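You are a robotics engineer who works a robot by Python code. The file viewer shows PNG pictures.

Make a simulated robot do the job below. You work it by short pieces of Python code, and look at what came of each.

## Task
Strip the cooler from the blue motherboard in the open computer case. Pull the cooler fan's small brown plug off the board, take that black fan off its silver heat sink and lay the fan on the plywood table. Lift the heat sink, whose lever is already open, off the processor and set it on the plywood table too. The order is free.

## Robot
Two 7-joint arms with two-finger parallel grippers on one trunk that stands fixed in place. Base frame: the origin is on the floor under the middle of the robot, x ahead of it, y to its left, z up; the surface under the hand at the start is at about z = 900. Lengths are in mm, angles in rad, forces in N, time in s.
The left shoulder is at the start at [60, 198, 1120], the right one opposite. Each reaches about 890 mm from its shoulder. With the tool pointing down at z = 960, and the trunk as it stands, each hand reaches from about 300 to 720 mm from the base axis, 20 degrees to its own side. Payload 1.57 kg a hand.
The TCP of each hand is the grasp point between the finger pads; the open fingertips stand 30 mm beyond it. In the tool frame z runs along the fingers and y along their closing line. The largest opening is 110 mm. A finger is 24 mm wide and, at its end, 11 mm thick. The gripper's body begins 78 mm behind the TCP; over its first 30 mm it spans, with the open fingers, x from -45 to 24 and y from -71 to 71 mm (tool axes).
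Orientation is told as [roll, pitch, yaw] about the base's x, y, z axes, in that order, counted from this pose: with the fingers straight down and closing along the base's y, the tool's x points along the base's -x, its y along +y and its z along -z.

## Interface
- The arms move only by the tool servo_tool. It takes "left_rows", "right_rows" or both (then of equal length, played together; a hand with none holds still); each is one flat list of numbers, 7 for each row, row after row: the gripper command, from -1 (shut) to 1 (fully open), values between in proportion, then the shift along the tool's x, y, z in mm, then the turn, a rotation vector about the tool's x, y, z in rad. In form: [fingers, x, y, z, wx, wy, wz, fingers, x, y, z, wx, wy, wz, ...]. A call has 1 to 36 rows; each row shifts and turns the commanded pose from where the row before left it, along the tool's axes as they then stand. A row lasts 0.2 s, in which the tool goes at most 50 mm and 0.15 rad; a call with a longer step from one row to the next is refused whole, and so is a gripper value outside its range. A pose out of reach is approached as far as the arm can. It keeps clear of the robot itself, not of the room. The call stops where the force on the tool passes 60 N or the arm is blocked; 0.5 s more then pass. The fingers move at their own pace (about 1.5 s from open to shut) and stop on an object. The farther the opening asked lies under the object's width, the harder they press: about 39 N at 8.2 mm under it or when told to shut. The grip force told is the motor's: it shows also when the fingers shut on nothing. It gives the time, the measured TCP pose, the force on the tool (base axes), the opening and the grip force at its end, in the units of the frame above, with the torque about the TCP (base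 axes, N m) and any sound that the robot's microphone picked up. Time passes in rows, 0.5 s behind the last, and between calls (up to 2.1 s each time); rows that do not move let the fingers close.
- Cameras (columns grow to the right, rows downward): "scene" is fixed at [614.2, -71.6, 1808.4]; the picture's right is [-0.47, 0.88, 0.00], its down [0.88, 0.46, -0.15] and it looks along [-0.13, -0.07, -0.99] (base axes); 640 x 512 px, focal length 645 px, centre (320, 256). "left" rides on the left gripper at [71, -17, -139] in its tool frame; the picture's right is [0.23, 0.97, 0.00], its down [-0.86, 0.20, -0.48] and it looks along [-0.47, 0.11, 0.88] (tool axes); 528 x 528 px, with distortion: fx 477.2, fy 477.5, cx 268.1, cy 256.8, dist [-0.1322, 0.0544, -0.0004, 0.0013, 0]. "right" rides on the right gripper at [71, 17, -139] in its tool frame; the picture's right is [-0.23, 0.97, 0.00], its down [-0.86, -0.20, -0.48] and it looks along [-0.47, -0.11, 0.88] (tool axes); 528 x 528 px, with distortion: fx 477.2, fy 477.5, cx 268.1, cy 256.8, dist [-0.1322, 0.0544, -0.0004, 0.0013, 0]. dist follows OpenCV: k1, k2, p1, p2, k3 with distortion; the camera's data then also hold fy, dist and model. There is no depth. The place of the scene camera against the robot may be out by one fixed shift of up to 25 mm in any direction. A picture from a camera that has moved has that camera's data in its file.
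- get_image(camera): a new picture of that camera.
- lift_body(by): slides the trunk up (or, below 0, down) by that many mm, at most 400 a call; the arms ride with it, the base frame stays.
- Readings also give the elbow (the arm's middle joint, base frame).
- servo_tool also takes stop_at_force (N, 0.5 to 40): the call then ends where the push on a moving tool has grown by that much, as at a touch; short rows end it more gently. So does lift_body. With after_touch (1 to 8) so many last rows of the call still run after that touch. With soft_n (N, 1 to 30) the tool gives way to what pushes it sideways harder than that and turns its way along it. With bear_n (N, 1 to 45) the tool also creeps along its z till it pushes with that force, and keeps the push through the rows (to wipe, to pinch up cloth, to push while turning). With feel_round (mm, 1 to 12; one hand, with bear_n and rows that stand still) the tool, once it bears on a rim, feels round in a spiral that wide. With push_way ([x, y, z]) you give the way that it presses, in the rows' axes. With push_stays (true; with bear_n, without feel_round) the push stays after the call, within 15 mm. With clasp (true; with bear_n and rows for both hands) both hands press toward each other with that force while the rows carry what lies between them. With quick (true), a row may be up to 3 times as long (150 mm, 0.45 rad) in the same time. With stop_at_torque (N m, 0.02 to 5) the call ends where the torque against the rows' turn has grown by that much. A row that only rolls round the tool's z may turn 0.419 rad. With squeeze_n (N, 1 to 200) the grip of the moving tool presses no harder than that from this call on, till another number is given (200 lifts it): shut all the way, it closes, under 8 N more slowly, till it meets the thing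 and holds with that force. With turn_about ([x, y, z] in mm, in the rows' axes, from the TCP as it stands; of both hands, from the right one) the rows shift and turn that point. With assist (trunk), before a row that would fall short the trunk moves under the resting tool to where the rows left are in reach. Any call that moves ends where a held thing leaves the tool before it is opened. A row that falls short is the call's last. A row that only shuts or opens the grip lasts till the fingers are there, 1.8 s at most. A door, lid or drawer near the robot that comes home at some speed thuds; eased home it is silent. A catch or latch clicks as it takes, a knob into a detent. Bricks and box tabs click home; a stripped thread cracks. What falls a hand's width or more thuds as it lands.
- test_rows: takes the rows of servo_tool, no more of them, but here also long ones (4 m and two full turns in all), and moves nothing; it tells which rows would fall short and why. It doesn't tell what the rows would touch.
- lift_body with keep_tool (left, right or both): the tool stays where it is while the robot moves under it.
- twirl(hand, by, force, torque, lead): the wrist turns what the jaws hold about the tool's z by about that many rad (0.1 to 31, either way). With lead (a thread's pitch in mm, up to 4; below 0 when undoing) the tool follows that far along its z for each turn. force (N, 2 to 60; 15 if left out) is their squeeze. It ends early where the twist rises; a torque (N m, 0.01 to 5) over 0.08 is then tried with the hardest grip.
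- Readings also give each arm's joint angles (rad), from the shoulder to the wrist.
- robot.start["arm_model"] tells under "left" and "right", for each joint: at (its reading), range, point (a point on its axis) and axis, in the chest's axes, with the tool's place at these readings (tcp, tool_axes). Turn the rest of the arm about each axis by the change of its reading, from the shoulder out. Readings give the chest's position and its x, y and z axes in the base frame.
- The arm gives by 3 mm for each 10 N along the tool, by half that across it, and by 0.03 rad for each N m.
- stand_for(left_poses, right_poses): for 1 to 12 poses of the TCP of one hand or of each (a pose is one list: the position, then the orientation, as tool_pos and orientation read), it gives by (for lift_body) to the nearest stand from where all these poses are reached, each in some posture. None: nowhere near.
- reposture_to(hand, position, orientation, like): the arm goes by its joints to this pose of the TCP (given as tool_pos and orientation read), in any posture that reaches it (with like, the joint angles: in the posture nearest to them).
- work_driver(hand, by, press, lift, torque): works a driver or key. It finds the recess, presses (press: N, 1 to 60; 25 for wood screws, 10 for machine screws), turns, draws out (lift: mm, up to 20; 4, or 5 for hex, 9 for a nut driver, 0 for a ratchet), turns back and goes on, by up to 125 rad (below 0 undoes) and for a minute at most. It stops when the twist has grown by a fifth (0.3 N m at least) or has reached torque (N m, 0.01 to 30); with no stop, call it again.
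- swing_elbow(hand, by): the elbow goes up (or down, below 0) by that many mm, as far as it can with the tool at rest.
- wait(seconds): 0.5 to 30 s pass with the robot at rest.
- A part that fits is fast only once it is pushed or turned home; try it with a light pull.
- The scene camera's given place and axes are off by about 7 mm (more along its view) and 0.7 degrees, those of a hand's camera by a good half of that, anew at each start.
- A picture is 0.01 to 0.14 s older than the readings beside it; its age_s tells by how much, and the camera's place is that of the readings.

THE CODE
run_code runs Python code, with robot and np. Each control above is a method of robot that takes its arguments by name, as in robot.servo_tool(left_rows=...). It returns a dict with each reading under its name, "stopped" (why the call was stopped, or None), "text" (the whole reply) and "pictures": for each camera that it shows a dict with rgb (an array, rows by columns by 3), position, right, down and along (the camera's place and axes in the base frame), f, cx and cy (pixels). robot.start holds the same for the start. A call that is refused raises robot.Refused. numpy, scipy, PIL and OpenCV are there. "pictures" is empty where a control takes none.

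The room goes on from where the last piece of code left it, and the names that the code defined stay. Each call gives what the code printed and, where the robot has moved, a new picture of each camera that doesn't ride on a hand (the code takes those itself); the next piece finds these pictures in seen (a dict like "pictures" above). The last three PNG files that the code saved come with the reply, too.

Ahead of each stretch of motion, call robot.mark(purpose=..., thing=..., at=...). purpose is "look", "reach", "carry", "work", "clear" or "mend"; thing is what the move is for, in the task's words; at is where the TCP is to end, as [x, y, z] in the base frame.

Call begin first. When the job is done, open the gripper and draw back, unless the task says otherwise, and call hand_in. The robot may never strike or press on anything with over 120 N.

Request:
begin()

```text
The code runs in /workdir/runs/start0.
t: 0.0
left_tool_pos: [518.6, 126.9, 1140.5]
left_orientation: [0.0, 0.0, 0.0]
left_force: [-0.5, -0.7, -0.1]
left_torque: [-0.01, -0.01, 0.01]
left_width: 110.0
left_gripper_force: 0.0
left_joint angles: [-0.724, 0.424, -0.532, 1.438, -0.133, 1.41, 0.25]
left_elbow: [192.1, 206.7, 1400.2]
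right_tool_pos: [397.8, -234.9, 1140.9]
right_orientation: [0.0, 0.0, -0.001]
right_force: [-0.9, -0.4, 0.3]
right_torque: [0.0, -0.03, 0.0]
right_width: 110.1
right_gripper_force: 0.0
right_joint angles: [-0.063, -0.094, 0.094, 1.918, -0.344, 1.386, 0.234]
right_elbow: [63.8, -302.0, 1413.0]
trunk travel left (down, up): [-568.0, 22.0]
chest position: [1.5, 0.0, 1119.9]
chest axes: [[1.0, -0.0002, -0.0013], [0.0002, 1.0, 0.0004], [0.0013, -0.0004, 1.0]]
at 0 s; pictures: scene
```

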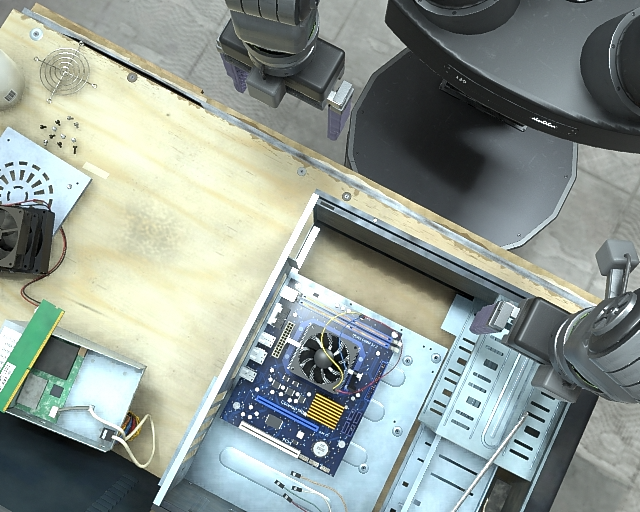

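```python
from PIL import Image
import cv2, json
print(robot.start.keys())
P={}
for c in ['scene','left','right']:
    r=robot.get_image(camera=c)
    p=r['pictures'][c]; P[c]=p
    print(c,{k:v for k,v in p.items() if k!='rgb'})
Image.fromarray(P['left']['rgb']).resize((1056,1056),Image.LANCZOS).save('l.png')
Image.fromarray(P['right']['rgb']).resize((1056,1056),Image.LANCZOS).save('r.png')
Image.fromarray(P['scene']['rgb']).crop((240,280,440,440)).resize((1200,960),Image.BICUBIC).save('s.png')
print(robot.start['arm_model'])
```

```text
dict_keys(['stopped', 'text', 't', 'left_tool_pos', 'left_orientation', 'left_force', 'left_torque', 'left_width', 'left_gripper_force', 'left_joint angles', 'left_elbow', 'right_tool_pos', 'right_orientation', 'right_force', 'right_torque', 'right_width', 'right_gripper_force', 'right_joint angles', 'right_elbow', 'trunk travel left (down, up)', 'chest position', 'chest axes', 'pictures', 'arm_model'])
scene {'position': array([ 614.2,  -71.6, 1808.4]), 'right': array([-0.466 ,  0.8848,  0.    ]), 'down': array([ 0.875 ,  0.4608, -0.1483]), 'along': array([-0.1312, -0.0691, -0.9889]), 'f': 644.8, 'cx': 320.0, 'cy': 256.0, 'age_s': 0.025}
left {'position': array([ 445.8,  111.2, 1278.9]), 'right': array([-0.228 ,  0.9737, -0.0018]), 'down': array([0.854 , 0.2009, 0.48  ]), 'along': array([ 0.4677,  0.1079, -0.8773]), 'f': 477.2, 'cx': 268.1, 'cy': 256.8, 'fy': 477.5, 'dist': array([-0.1322,  0.0544, -0.0004,  0.0013,  0.    ]), 'model': 'radial', 'age_s': 0.024}
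right {'position': array([ 325.5, -219.7, 1278.5]), 'right': array([ 2.278e-01,  9.737e-01, -3.000e-04]), 'down': array([ 0.8557, -0.2001,  0.4771]), 'along': array([ 0.4645, -0.1089, -0.8788]), 'f': 477.2, 'cx': 268.1, 'cy': 256.8, 'fy': 477.5, 'dist': array([-0.1322,  0.0544, -0.0004,  0.0013,  0.    ]), 'model': 'radial', 'age_s': 0.039}
{'left': {'at': [-0.72449, 0.42499, -0.5325, 1.43867, -0.1323, 1.4097, 0.24958], 'range': [[-2.25147, 2.25147], [-1.46608, 2.05949], [-2.56563, 2.56563], [0.03491, 2.56563], [-2.86234, 2.86234], [-1.41372, 1.41372], [-3.00197, 3.00197]], 'point': [[58.7, 143.8, -150.3], [58.5, 198.8, 0.2], [86.9, 204.0, 88.0], [186.6, 207.0, 282.6], [295.8, 184.1, 301.1], [513.8, 128.5, 265.4], [514.1, 128.5, 195.4]], 'axis': [[-0.0013, 0.3432, 0.9393], [0.663, 0.7034, -0.2562], [-0.3075, -0.0561, -0.9499], [0.2247, 0.9657, -0.1298], [-0.9571, 0.2438, 0.1566], [0.2469, 0.969, 0.0005], [-0.0039, 0.0005, 1.0]], 'slides': [False, False, False, False, False, False, False], 'tcp': [514.7, 128.4, 22.4], 'tool_axes': [[-1.0, 0.0, -0.0039], [0.0, 1.0, -0.0005], [0.0039, -0.0005, -1.0]]}, 'right': {'at': [-0.06336, -0.09338, 0.09477, 1.91759, -0.34348, 1.38492, 0.23335], 'range': [[-2.25147, 2.25147], [-1.46608, 2.05949], [-2.56563, 2.56563], [0.03491, 2.56563], [-2.86234, 2.86234], [-1.41372, 1.41372], [-3.00197, 3.00197]], 'point': [[58.7, -143.1, -150.2], [58.5, -198.0, 0.4], [49.8, -230.0, 86.6], [64.9, -300.6, 293.0], [176.3, -286.6, 306.8], [394.2, -234.9, 265.0], [394.3, -235.0, 195.0]], 'axis': [[0.0013, 0.3426, -0.9395], [-0.0638, 0.9376, 0.3418], [-0.0944, -0.3466, 0.9333], [-0.1576, 0.9308, 0.3298], [0.9565, 0.2269, -0.1832], [-0.231, 0.9729, -0.0014], [0.0019, -0.001, -1.0]], 'slides': [False, False, False, False, False, False, False], 'tcp': [394.6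, -235.2, 22.0], 'tool_axes': [[-1.0, 0.0002, -0.0019], [0.0002, 1.0, -0.001], [0.0019, -0.001, -1.0]]}}
at 0 s; pictures: l.png, r.png, s.png
```

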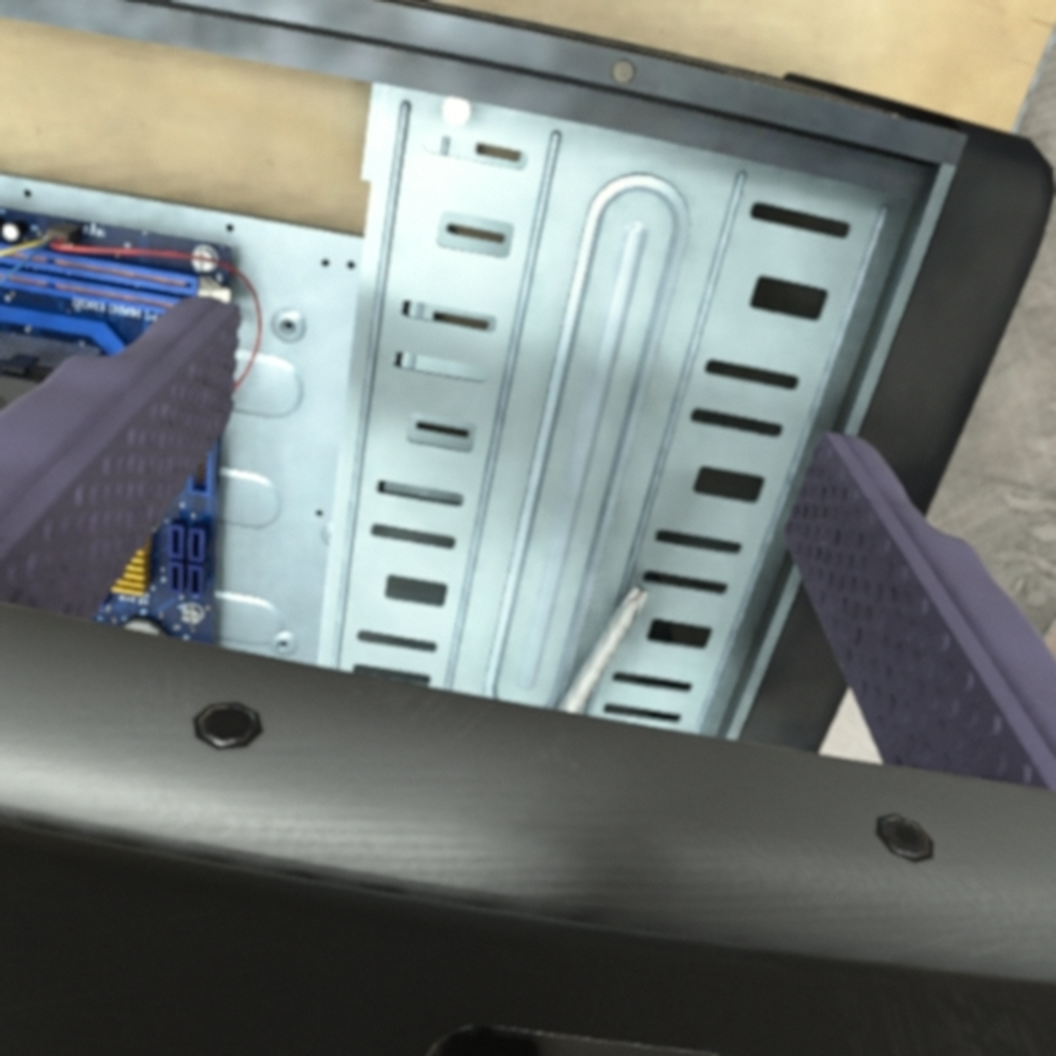

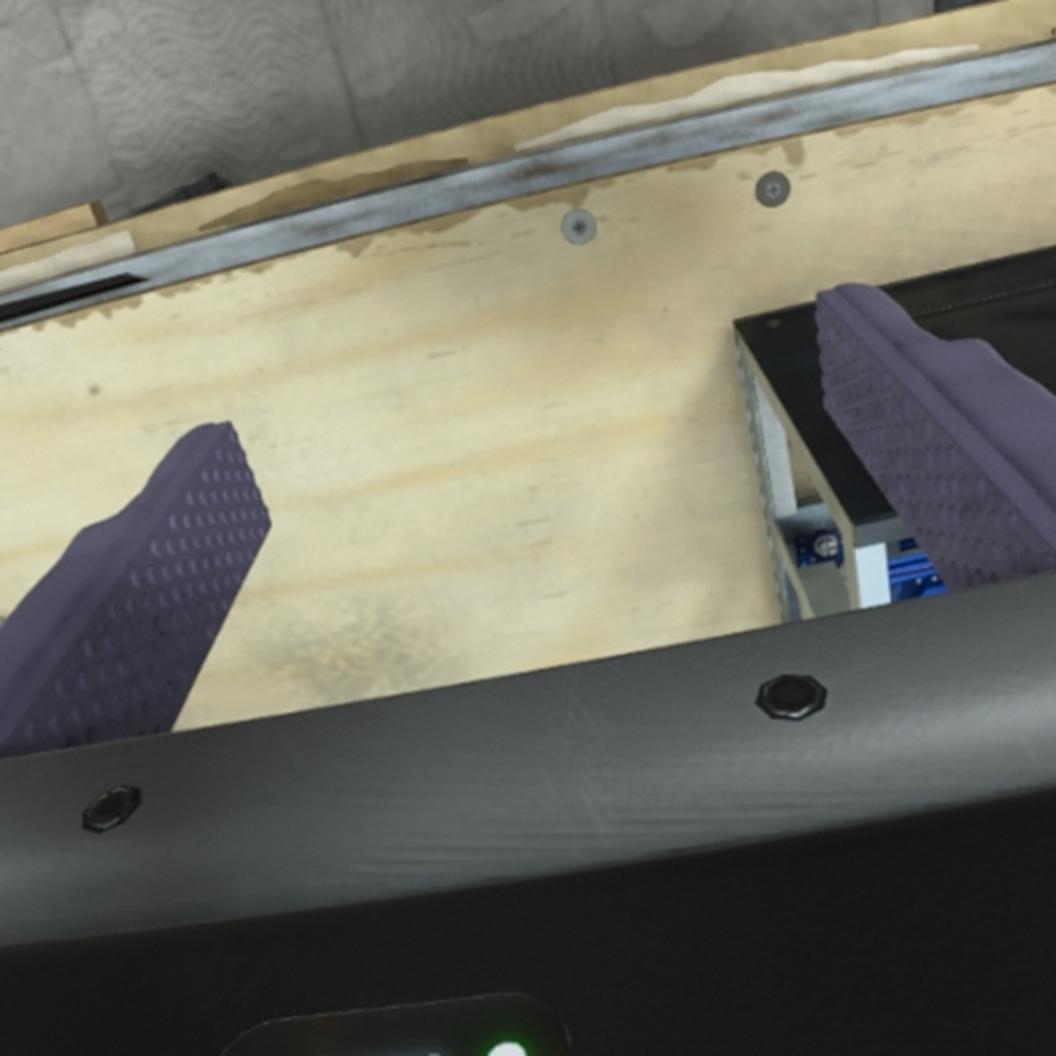

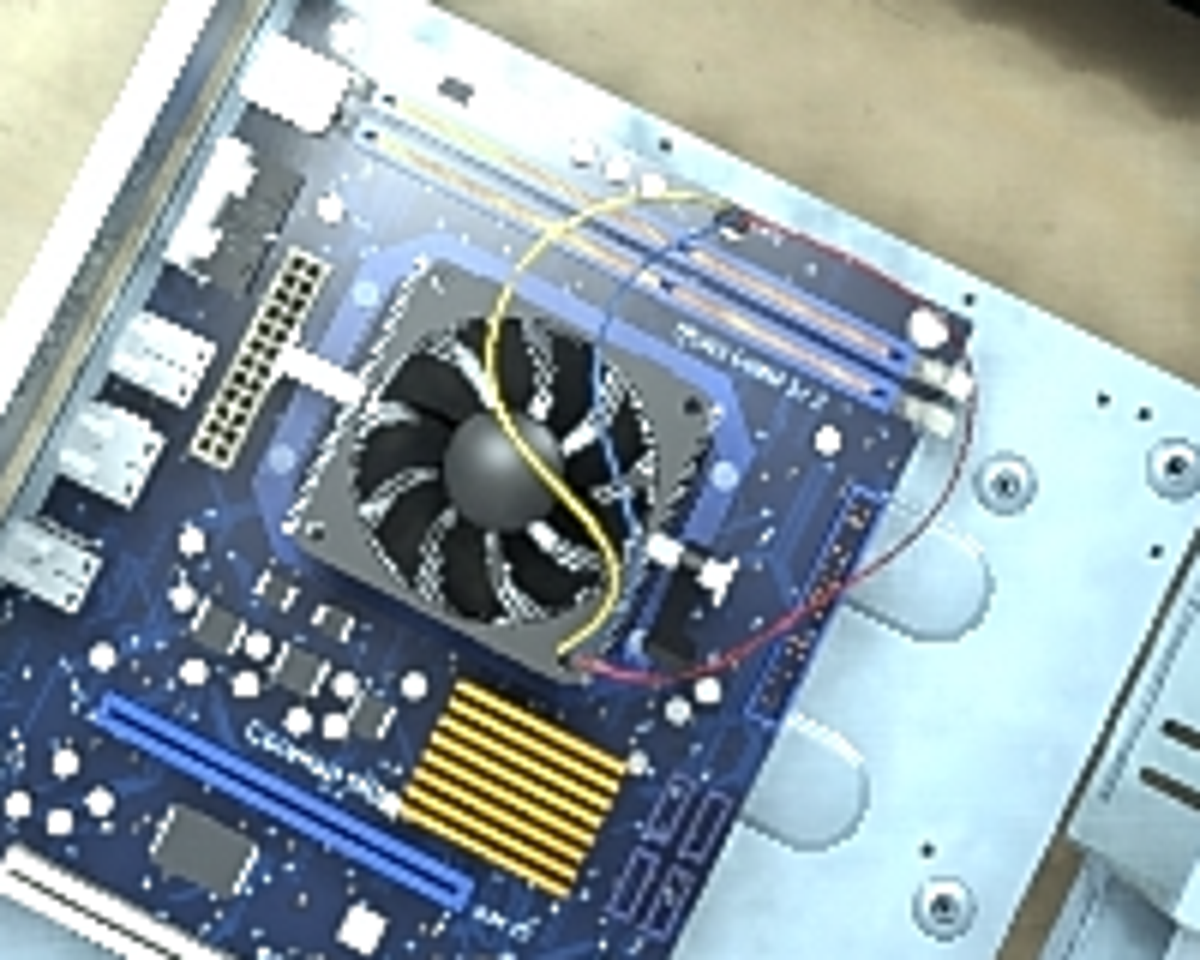

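```python
from scipy.spatial.transform import Rotation as Rot
def Kof(p): return np.array([[p['f'],0,p['cx']],[0,p.get('fy',p['f']),p['cy']],[0,0,1.]])
def ray(p,uv):
    d=np.array(p.get('dist',np.zeros(5)),float)
    x=cv2.undistortPoints(np.array([[uv]],float),Kof(p),d)[0,0]
    v=x[0]*np.array(p['right'])+x[1]*np.array(p['down'])+np.array(p['along'])
    return np.array(p['position'],float),v/np.linalg.norm(v)
def onz(p,uv,z):
    o,v=ray(p,uv); return o+v*(z-o[2])/v[2]
def tri(*obs):
    A=np.zeros((3,3));b=np.zeros(3);rs=[]
    for p,uv in obs:
        o,v=ray(p,uv);M=np.eye(3)-np.outer(v,v);A+=M;b+=M@o;rs.append((o,M))
    X=np.linalg.solve(A,b)
    return X.round(1),[round(float(np.linalg.norm(M@(X-o))),1) for o,M in rs]
def proj(p,X):
    X=np.atleast_2d(np.array(X,float))
    R=np.array([p['right'],p['down'],p['along']],float)
    Xc=(X-np.array(p['position']))@R.T
    uv,_=cv2.projectPoints(Xc,np.zeros(3),np.zeros(3),Kof(p),np.array(p.get('dist',np.zeros(5)),float))
    return uv[:,0]
def crop(p,box,name,s=None,grid=0):
    im=Image.fromarray(p['rgb']).crop(box)
    if s is None: s=int(1100/max(im.size))
    im=im.resize((im.size[0]*s,im.size[1]*s),Image.BICUBIC); im.save(name); print(name,'box',box,'scale',s)
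S0=P['scene'];L0=P['left'];R0=P['right']
print('plug',tri((S0,(362,316)),(L0,(30.5,117.5))))
print('screw',tri((S0,(240+927/6-.5,280+328/6-.5)),(L0,(102,129))))
print('standoff',tri((S0,(240+1004/6-.5,280+485/6-.5)),(L0,(143.7,162))))
print('standoff2',tri((S0,(240+943/6-.5,280+908/6-.5)),(L0,(141,320.5))))
print('table screw',tri((S0,(301,171.5)),(R0,(289,113))))
print('table screw2',tri((S0,(346,196.5)),(R0,(386,94))))
print('case corner',tri((S0,(316,191)),(R0,(427,263))))
crop(L0,(0,80,140,220),'a.png')
Image.fromarray(S0['rgb']).resize((1280,1024),Image.BICUBIC).save('s.png')
crop(S0,(335,295,395,345),'b.png')
```

```text
plug (array([548.8, -41.7, 945.6]), [4.6, 4.6])
screw (array([549.3,   8. , 937.3]), [4.5, 4.5])
standoff (array([571.1,  39.8, 929.3]), [4.0, 4.0])
standoff2 (array([ 656.8,   61.3, 1007.8]), [8.2, 8.2])
table screw (array([ 400.8, -218.4,  912.8]), [3.2, 3.2])
table screw2 (array([ 403.1, -144.2,  909.2]), [3.0, 3.0])
case corner (array([ 452.7, -166. , 1075.4]), [3.6, 3.6])
a.png box (0, 80, 140, 220) scale 7
b.png box (335, 295, 395, 345) scale 18
at 0 s; pictures: a.png, s.png, b.png
```

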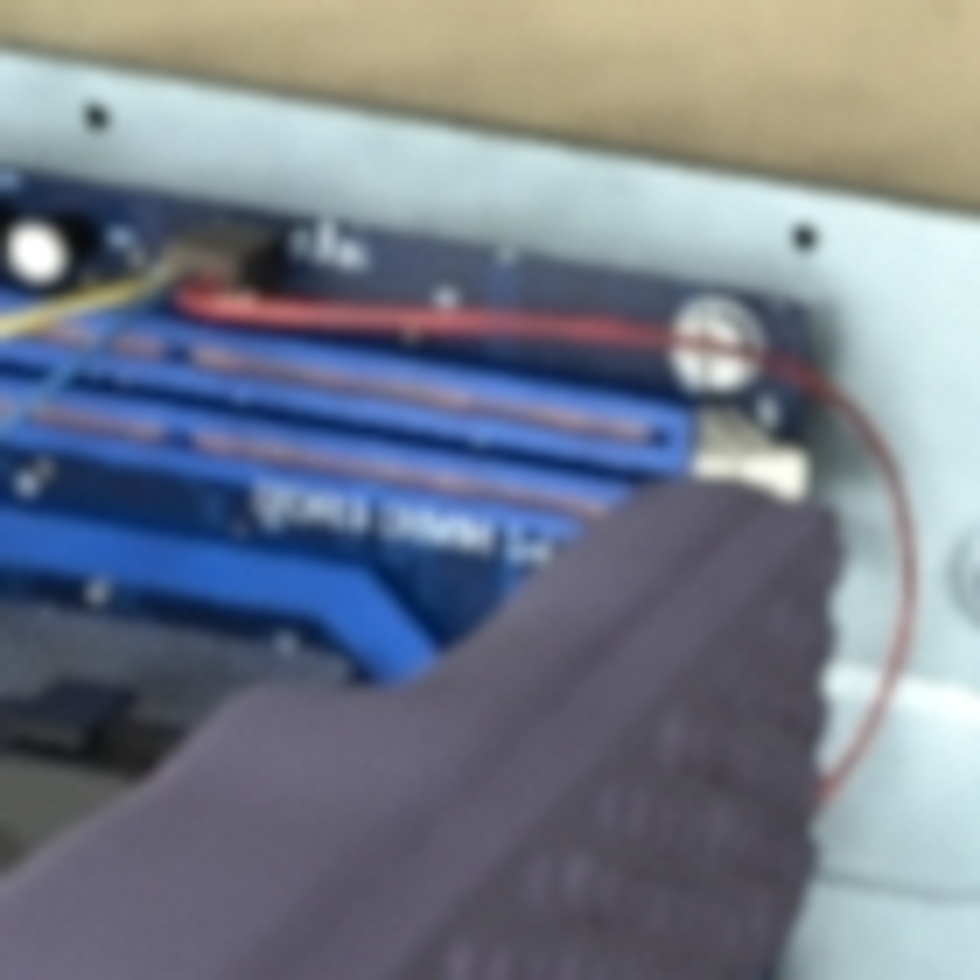

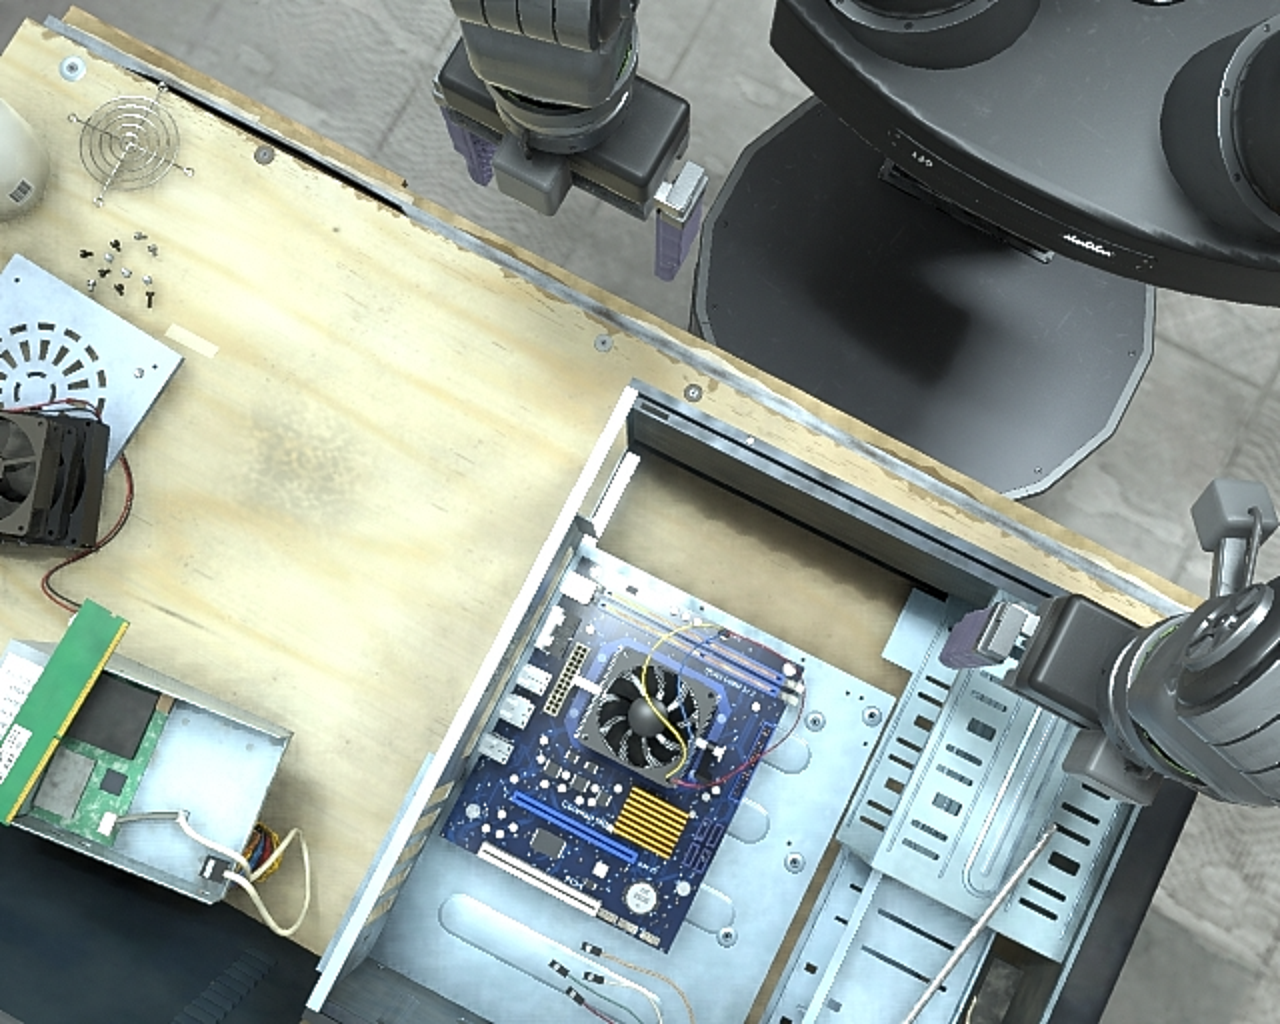

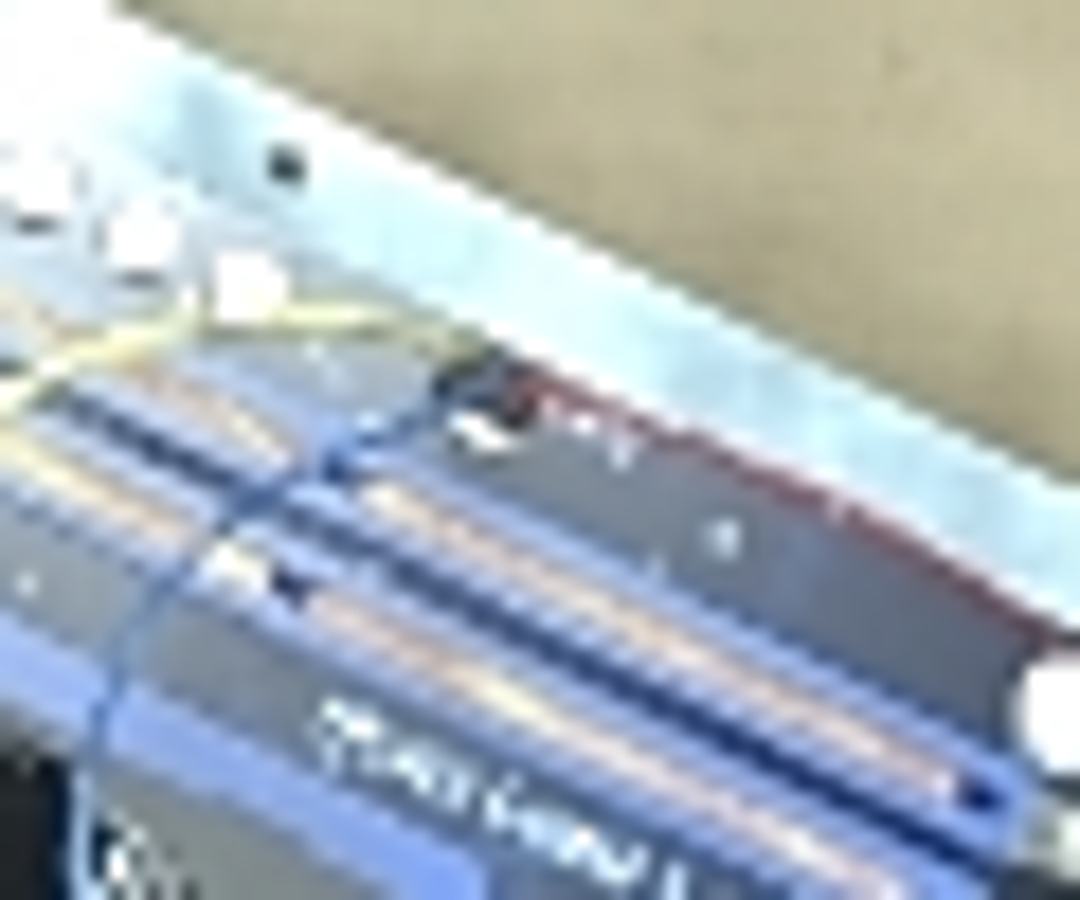

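```python
R_BASE=np.diag([-1.,1,-1])
def Rof(o): return Rot.from_euler('xyz',o).as_matrix()@R_BASE
st=robot.start
from PIL import ImageDraw
im=Image.fromarray(S0['rgb']).resize((2560,2048),Image.BICUBIC);d=ImageDraw.Draw(im)
for h in ['left','right']:
    T=np.array(st[h+'_tool_pos']);R=Rof(st[h+'_orientation'])
    pts=[[x,y,30] for x in(-12,12) for y in(-66,-55,55,66)]+[[71,17 if h=='right' else -17,-139]]+[[x,y,-108] for x in(-45,24) for y in(-71,71)]
    for uv in proj(S0,[T+R@np.array(q) for q in pts]):
        u,v=(uv+.5)*4; d.ellipse((u-4,v-4,u+4,v+4),fill='red')
im.crop((800,0,1500,620)).save('a.png'); im.crop((1800,900,2560,1700)).save('b.png')
for n,uv,z in [('fan c',(323.5,358),965),('fan1',(312,323),965),('fan2',(360,346),965),('fan3',(336,392),965),('fan4',(288,369),965),('corner',(316,191),1065),('lip in',(319,203),1065),('lip in2',(480,287),1065),('side in',(298,250),1065),('side out',(290,245),1065),('side far',(160,503),1065),('cage',(475,305),1045),('cage2',(436,432),1045),('free1',(230,200),900),('free2',(170,290),900),('psu',(92,178),900),('box',(145,367),930)]:
    print(n,onz(S0,uv,z).round(0))
```

```text
fan c [618. -64. 965.]
fan1 [585. -99. 965.]
fan2 [582. -30. 965.]
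fan3 [649. -30. 965.]
fan4 [652. -98. 965.]
corner [ 449. -164. 1065.]
lip in [ 460. -154. 1065.]
lip in2 [ 461.   57. 1065.]
side in [ 521. -150. 1065.]
side out [ 520. -161. 1065.]
side far [ 841. -151. 1065.]
cage [ 479.   65. 1045.]
cage2 [ 632.   88. 1045.]
free1 [ 482. -288.  900.]
free2 [ 635. -300.  900.]
psu [ 547. -481.  900.]
box [ 741. -271.  930.]
at 0 s; pictures: a.png, b.png
```

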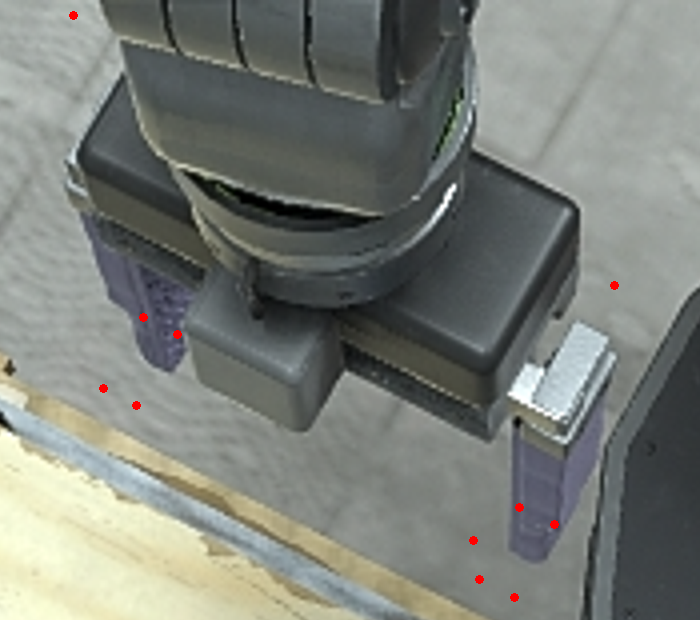

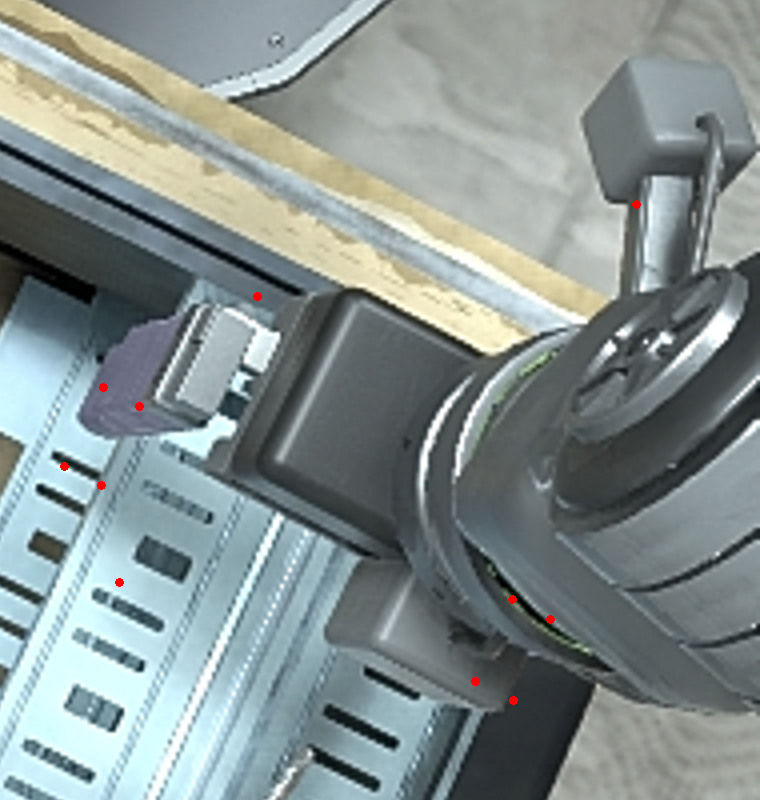

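```python
last=dict(robot.start)
def pose(h='right'): return np.array(last[h+'_tool_pos'],float),Rof(last[h+'_orientation'])
def g_of(w): return float(np.clip(w/55.-1,-1,1))
def plan(wps,h='right',step=25,rstep=0.1,ease=True,start=None):
    # wps: list of (pos, rpy, width)
    p,R=start if start is not None else pose(h); rows=[]
    for i,(q,o,w) in enumerate(wps):
        q=np.array(q,float);Rq=Rof(o);rv=Rot.from_matrix(R.T@Rq).as_rotvec()
        n=max(1,int(np.ceil(max(np.linalg.norm(q-p)/step,np.linalg.norm(rv)/rstep))))
        ws=[1.]*n
        if ease and n>1:
            if i==0: ws=[.5]+ws
            if i==len(wps)-1: ws=ws+[.5]
        ws=np.array(ws)/sum(ws);dp=q-p
        for a in ws:
            rows+=[g_of(w)]+list(R.T@(dp*a))+list(rv*a)
            R=R@Rot.from_rotvec(rv*a).as_matrix()
        p=q
    return [float(x) for x in rows]
def show(r,h='right'):
    print('t',r.get('t'),'stopped',r['stopped'],*[f"{k}={r.get(h+'_'+k)}" for k in['tool_pos','orientation','force','torque','width','gripper_force']])
    for l in r['text'].splitlines():
        if not l.startswith(('left_','right_','t:','chest axes','trunk')): print('  ',l)
def run(rows,h='right',**kw):
    global last
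    r=robot.servo_tool(**{h+'_rows':rows},**kw); last.update(r); show(r,h); return r
def snap(c='right',name=None):
    p=robot.get_image(camera=c)['pictures'][c]
    if c!='scene': p['tcp']=pose(c)
    if name: Image.fromarray(p['rgb']).resize((p['rgb'].shape[1]*2,p['rgb'].shape[0]*2),Image.BICUBIC).save(name)
    return p
print(robot.test_rows(right_rows=plan([((510,-110,1135),(0,0,0),110),((552,-44,1100),(0,0,0),110),((552,-44,950),(0,0,0),20),((632,-66,990),(0,0,0),100),((632,-66,1250),(0,0,0),70),((560,-300,1250),(0,0,0),70),((560,-300,935),(0,0,0),70)],step=60,ease=False))['text'])
robot.mark(purpose='reach',thing="the cooler fan's small brown plug",at=[552,-44,955])
run(plan([((515,-105,1135),(0,0,0),110)],step=30))
R1=snap('right','a.png')
```

```text
right hand would fall short: row 12, 13, 14, 15, 16, 17, 18, 19, 20, 21, 22 (row 12: joint 6 at its end (1 is at the shoulder); short by 48.0 mm and 0.0 rad; another posture of the arm reaches the last pose; with assist the robot looks for a place from which the rows are in reach)
t 2.6 stopped None tool_pos=[513.4, -104.1, 1134.8] orientation=[0.0, 0.001, -0.001] force=[1.1, -0.5, -0.4] torque=[0.03, -0.01, 0.0] width=110.1 gripper_force=0.1
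   right joints allow a turn about the tool's z of: [2.793, -3.316]
   chest position: [2.0, 0.4, 1120.3]
at 3 s; pictures: scene, a.png
```

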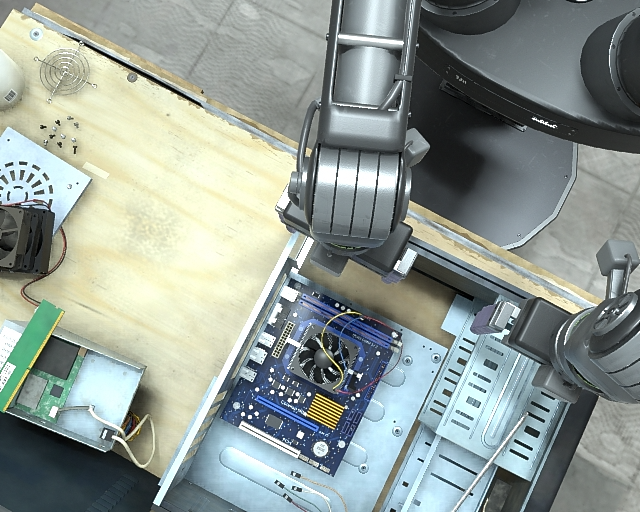

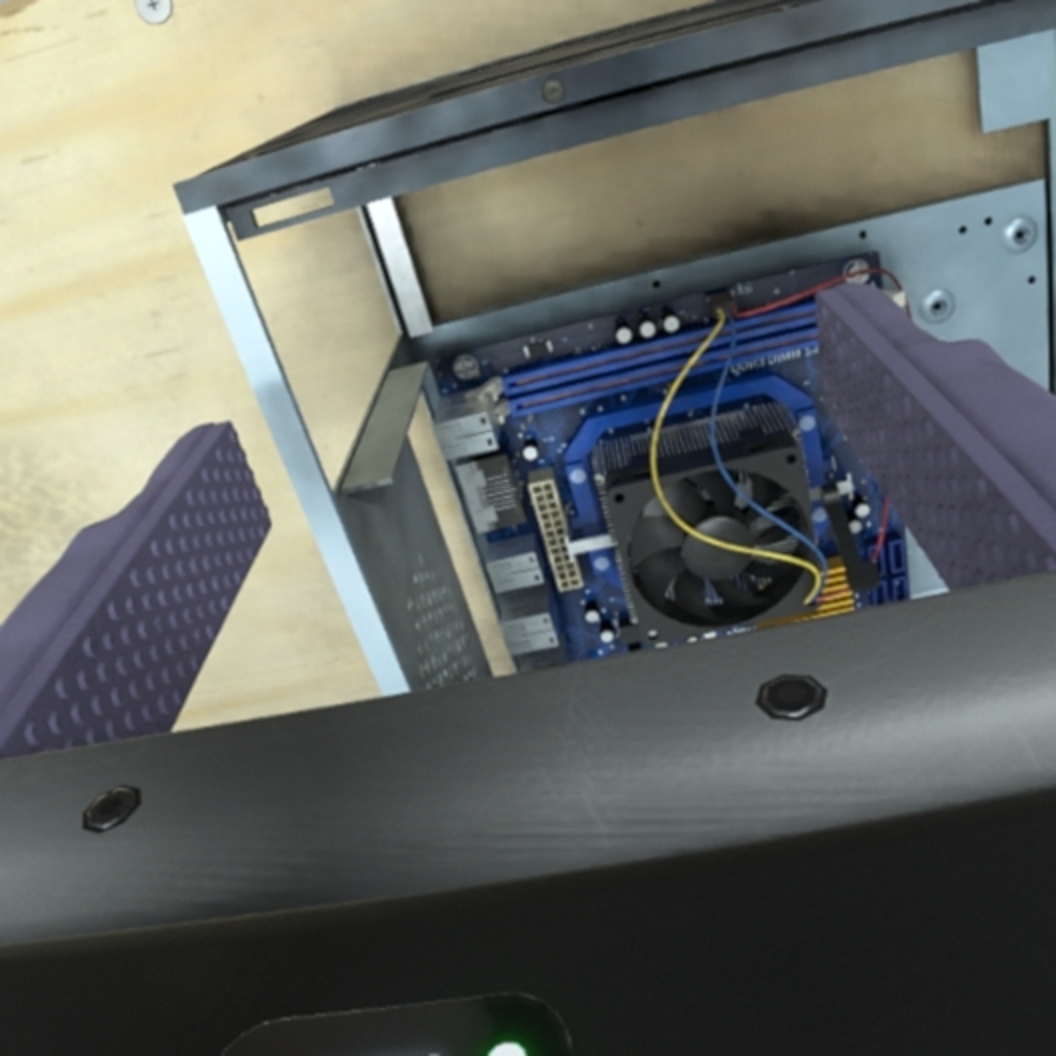

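```python
crop(R1,(285,115,465,335),'a.png',5)
crop(R1,(325,125,395,185),'b.png',15)
print('screw',tri((R1,(856/2-.5,270/2-.5)),(L0,(715/7-.5,80+343/7-.5))))
print('hole1',tri((R1,(656/2-.5,284/2-.5)),(L0,(97/7-.5,80+117/7-.5))))
print('hole2',tri((R1,(863/2-.5,234/2-.5)),(L0,(804/7-.5,80+237/7-.5))))
print('cap',tri((R1,(671/2-.5,324/2-.5)),(L0,(36/7-.5,80+252/7-.5))))
print('standoff',tri((R1,(938/2-.5,305/2-.5)),(L0,(143.7,162))))
print('plug',tri((R1,(725/2-.5,305/2-.5)),(L0,(30.5,117.5))))
print('case corner',tri((R1,(175/2-.5,186/2-.5)),(R0,(427,263))))
print('table screw',tri((R1,(154/2-.5,5/2-.5)),(R0,(386,94))))
for uv in [(238,240),(640,140),(950,60),(553,91)]:
    print(onz(R1,(uv[0]/2,uv[1]/2),1065).round())
print(last['right_joint angles'],last['right_elbow'])
```

```text
a.png box (285, 115, 465, 335) scale 5
b.png box (325, 125, 395, 185) scale 15
screw (array([554.1,   7.4, 924.9]), [1.8, 1.8])
hole1 (array([546.2, -66. , 915.1]), [1.8, 1.8])
hole2 (array([543.3,  13.6, 916.3]), [1.5, 1.5])
cap (array([557.2, -64.3, 932.3]), [1.7, 1.7])
standoff (array([576.9,  40.5, 916.7]), [1.3, 1.3])
plug (array([554.1, -43.8, 933.7]), [1.8, 1.8])
case corner (array([ 455.4, -168.6, 1073.2]), [0.1, 0.1])
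table screw (array([ 399.8, -174.4, 1006.1]), [18.0, 18.0])
[ 471. -162. 1065.]
[ 471.  -73. 1065.]
[ 468.   -7. 1065.]
[ 457.  -88. 1065.]
[-0.546, 0.408, -0.23, 1.454, -0.243, 1.408, 0.382] [196.3, -220.1, 1398.9]
at 3 s; pictures: a.png, b.png
```

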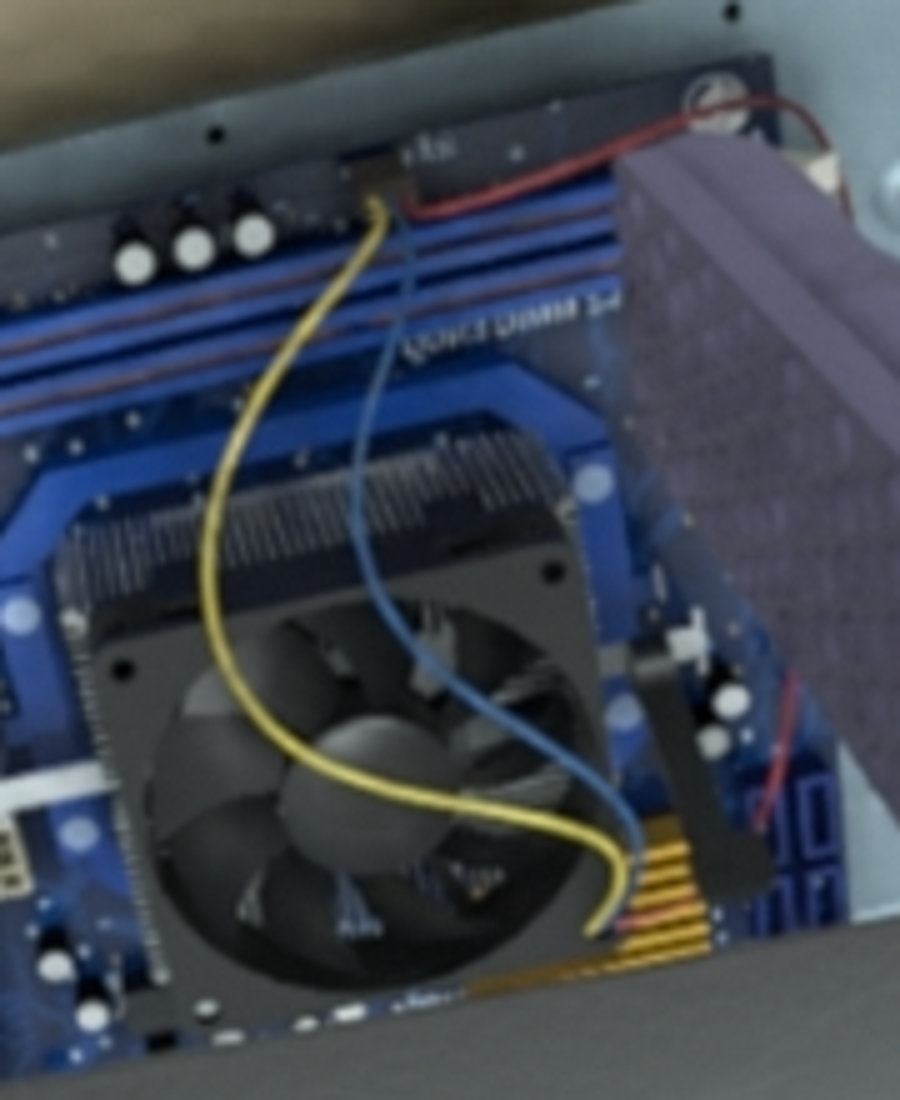

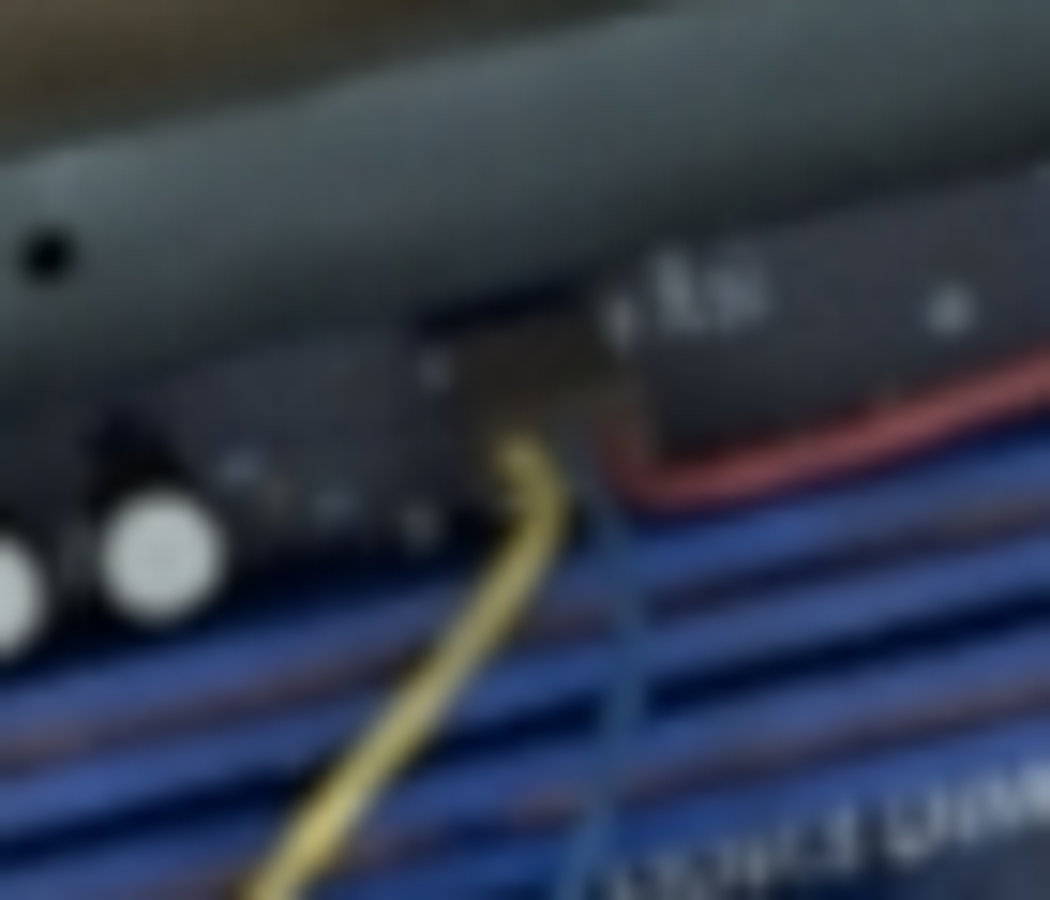

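```python
run(plan([((542,-60,1108),(0,0,0),24),((553,-44,1065),(0,0,0),24),((553,-44,1020),(0,0,0),24)],step=25))
R2=snap('right','a.png')
crop(R1,(80,190,160,280),'b.png',10)
crop(R1,(385,125,465,215),'c.png',10)
```

```text
t 4.9 stopped None tool_pos=[552.7, -45.0, 1020.4] orientation=[0.002, 0.0, -0.003] force=[0.4, 0.3, -1.2] torque=[0.01, -0.01, -0.02] width=23.8 gripper_force=0.1
   right joints allow a turn about the tool's z of: [3.142, -3.84]
   chest position: [2.6, 0.5, 1119.9]
b.png box (80, 190, 160, 280) scale 10
c.png box (385, 125, 465, 215) scale 10
at 5 s; pictures: scene, a.png, b.png, c.png
```

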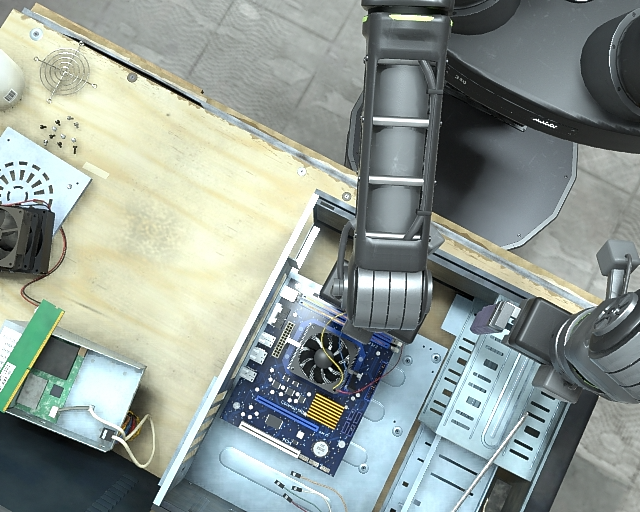

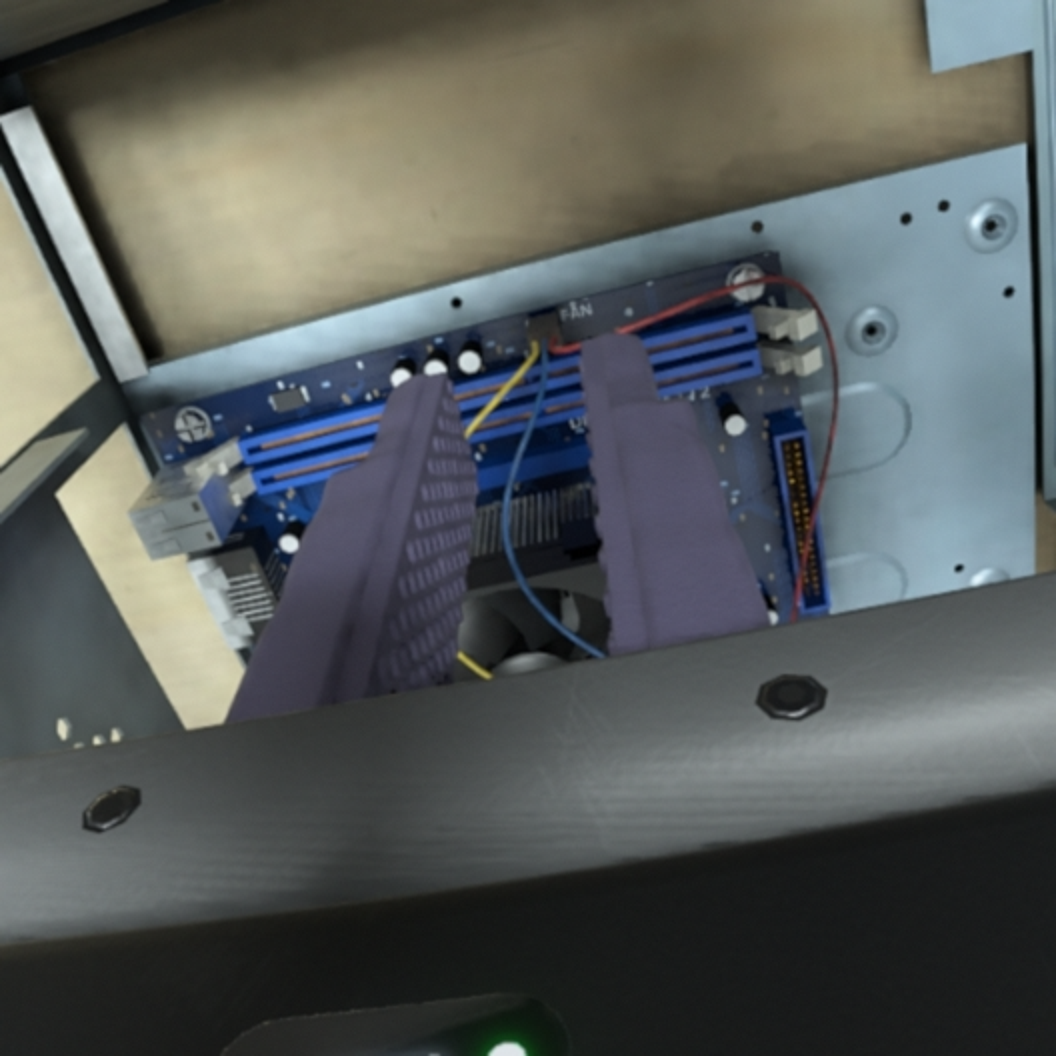

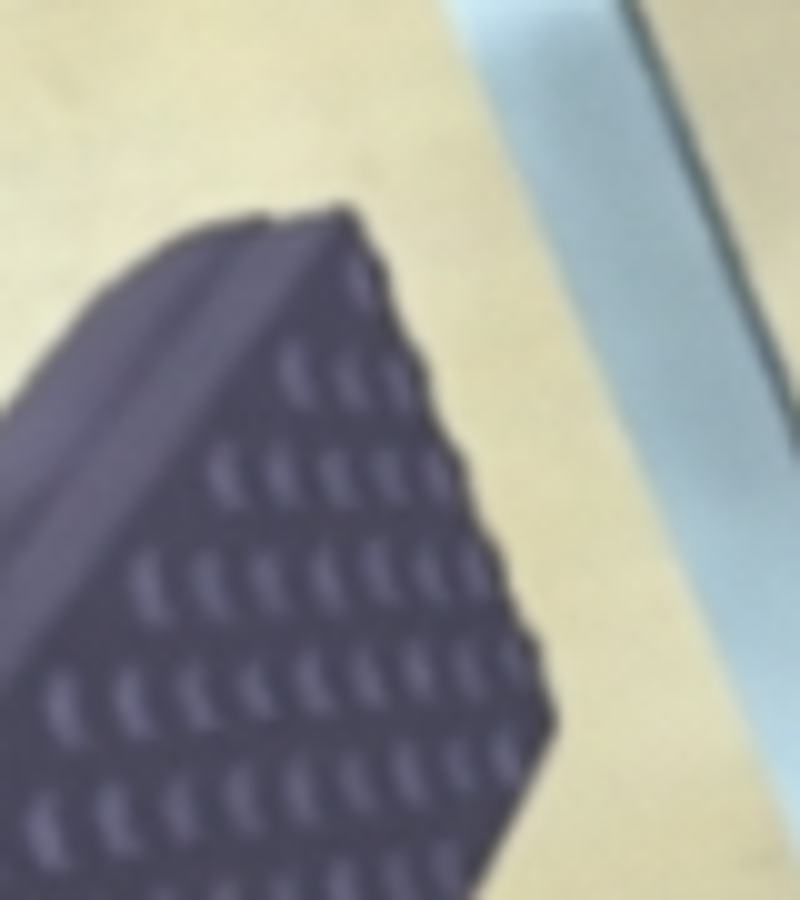

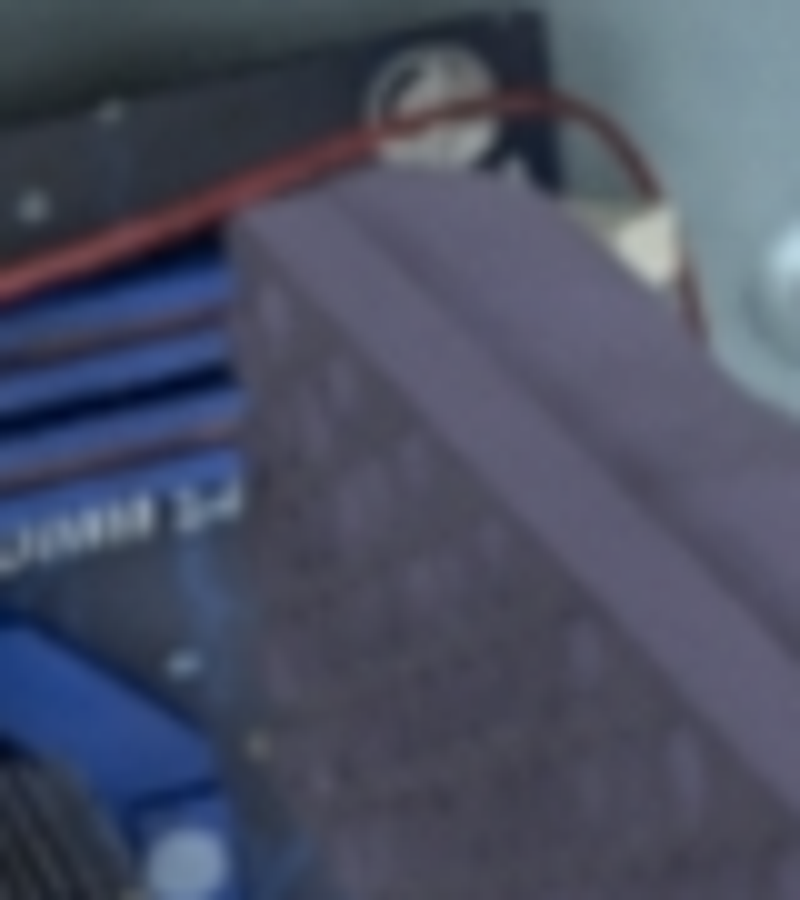

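```python
def avg(c='right',n=6):
    ps=[snap(c) for i in range(n)];p=ps[0]
    p['rgb']=np.mean([q['rgb'].astype(float) for q in ps],0).round().astype(np.uint8);return p
def cropg(p,box,name,s,g=0.65):
    q=dict(p);q['rgb']=(255*(p['rgb']/255.)**g).astype(np.uint8);crop(q,box,name,s)
R2=avg()
cropg(R2,(190,135,330,265),'a.png',8)
cropg(R2,(250,140,305,190),'b.png',20)
for p,w in[(R1,110.1),(R2,23.8)]:
    T,R=p['tcp']
    print(R.T@(p['position']-T))
    print(proj(p,[T+R@np.array([x,y,30]) for y in(-w/2,w/2) for x in(12,-12)]).round(1))
L1=snap('left','c.png')
```

```text
a.png box (190, 135, 330, 265) scale 8
b.png box (250, 140, 305, 190) scale 20
[  71.65482847   16.12849191 -138.6284145 ]
[[125.7 217.2]
 [146.5 269.2]
 [409.5 154.8]
 [415.4 213.6]]
[  71.74437728   14.96060372 -137.87035455]
[[233.7 193. ]
 [249.3 248.3]
 [296.  179.2]
 [308.2 236.1]]
at 5 s; pictures: a.png, b.png, c.png
```

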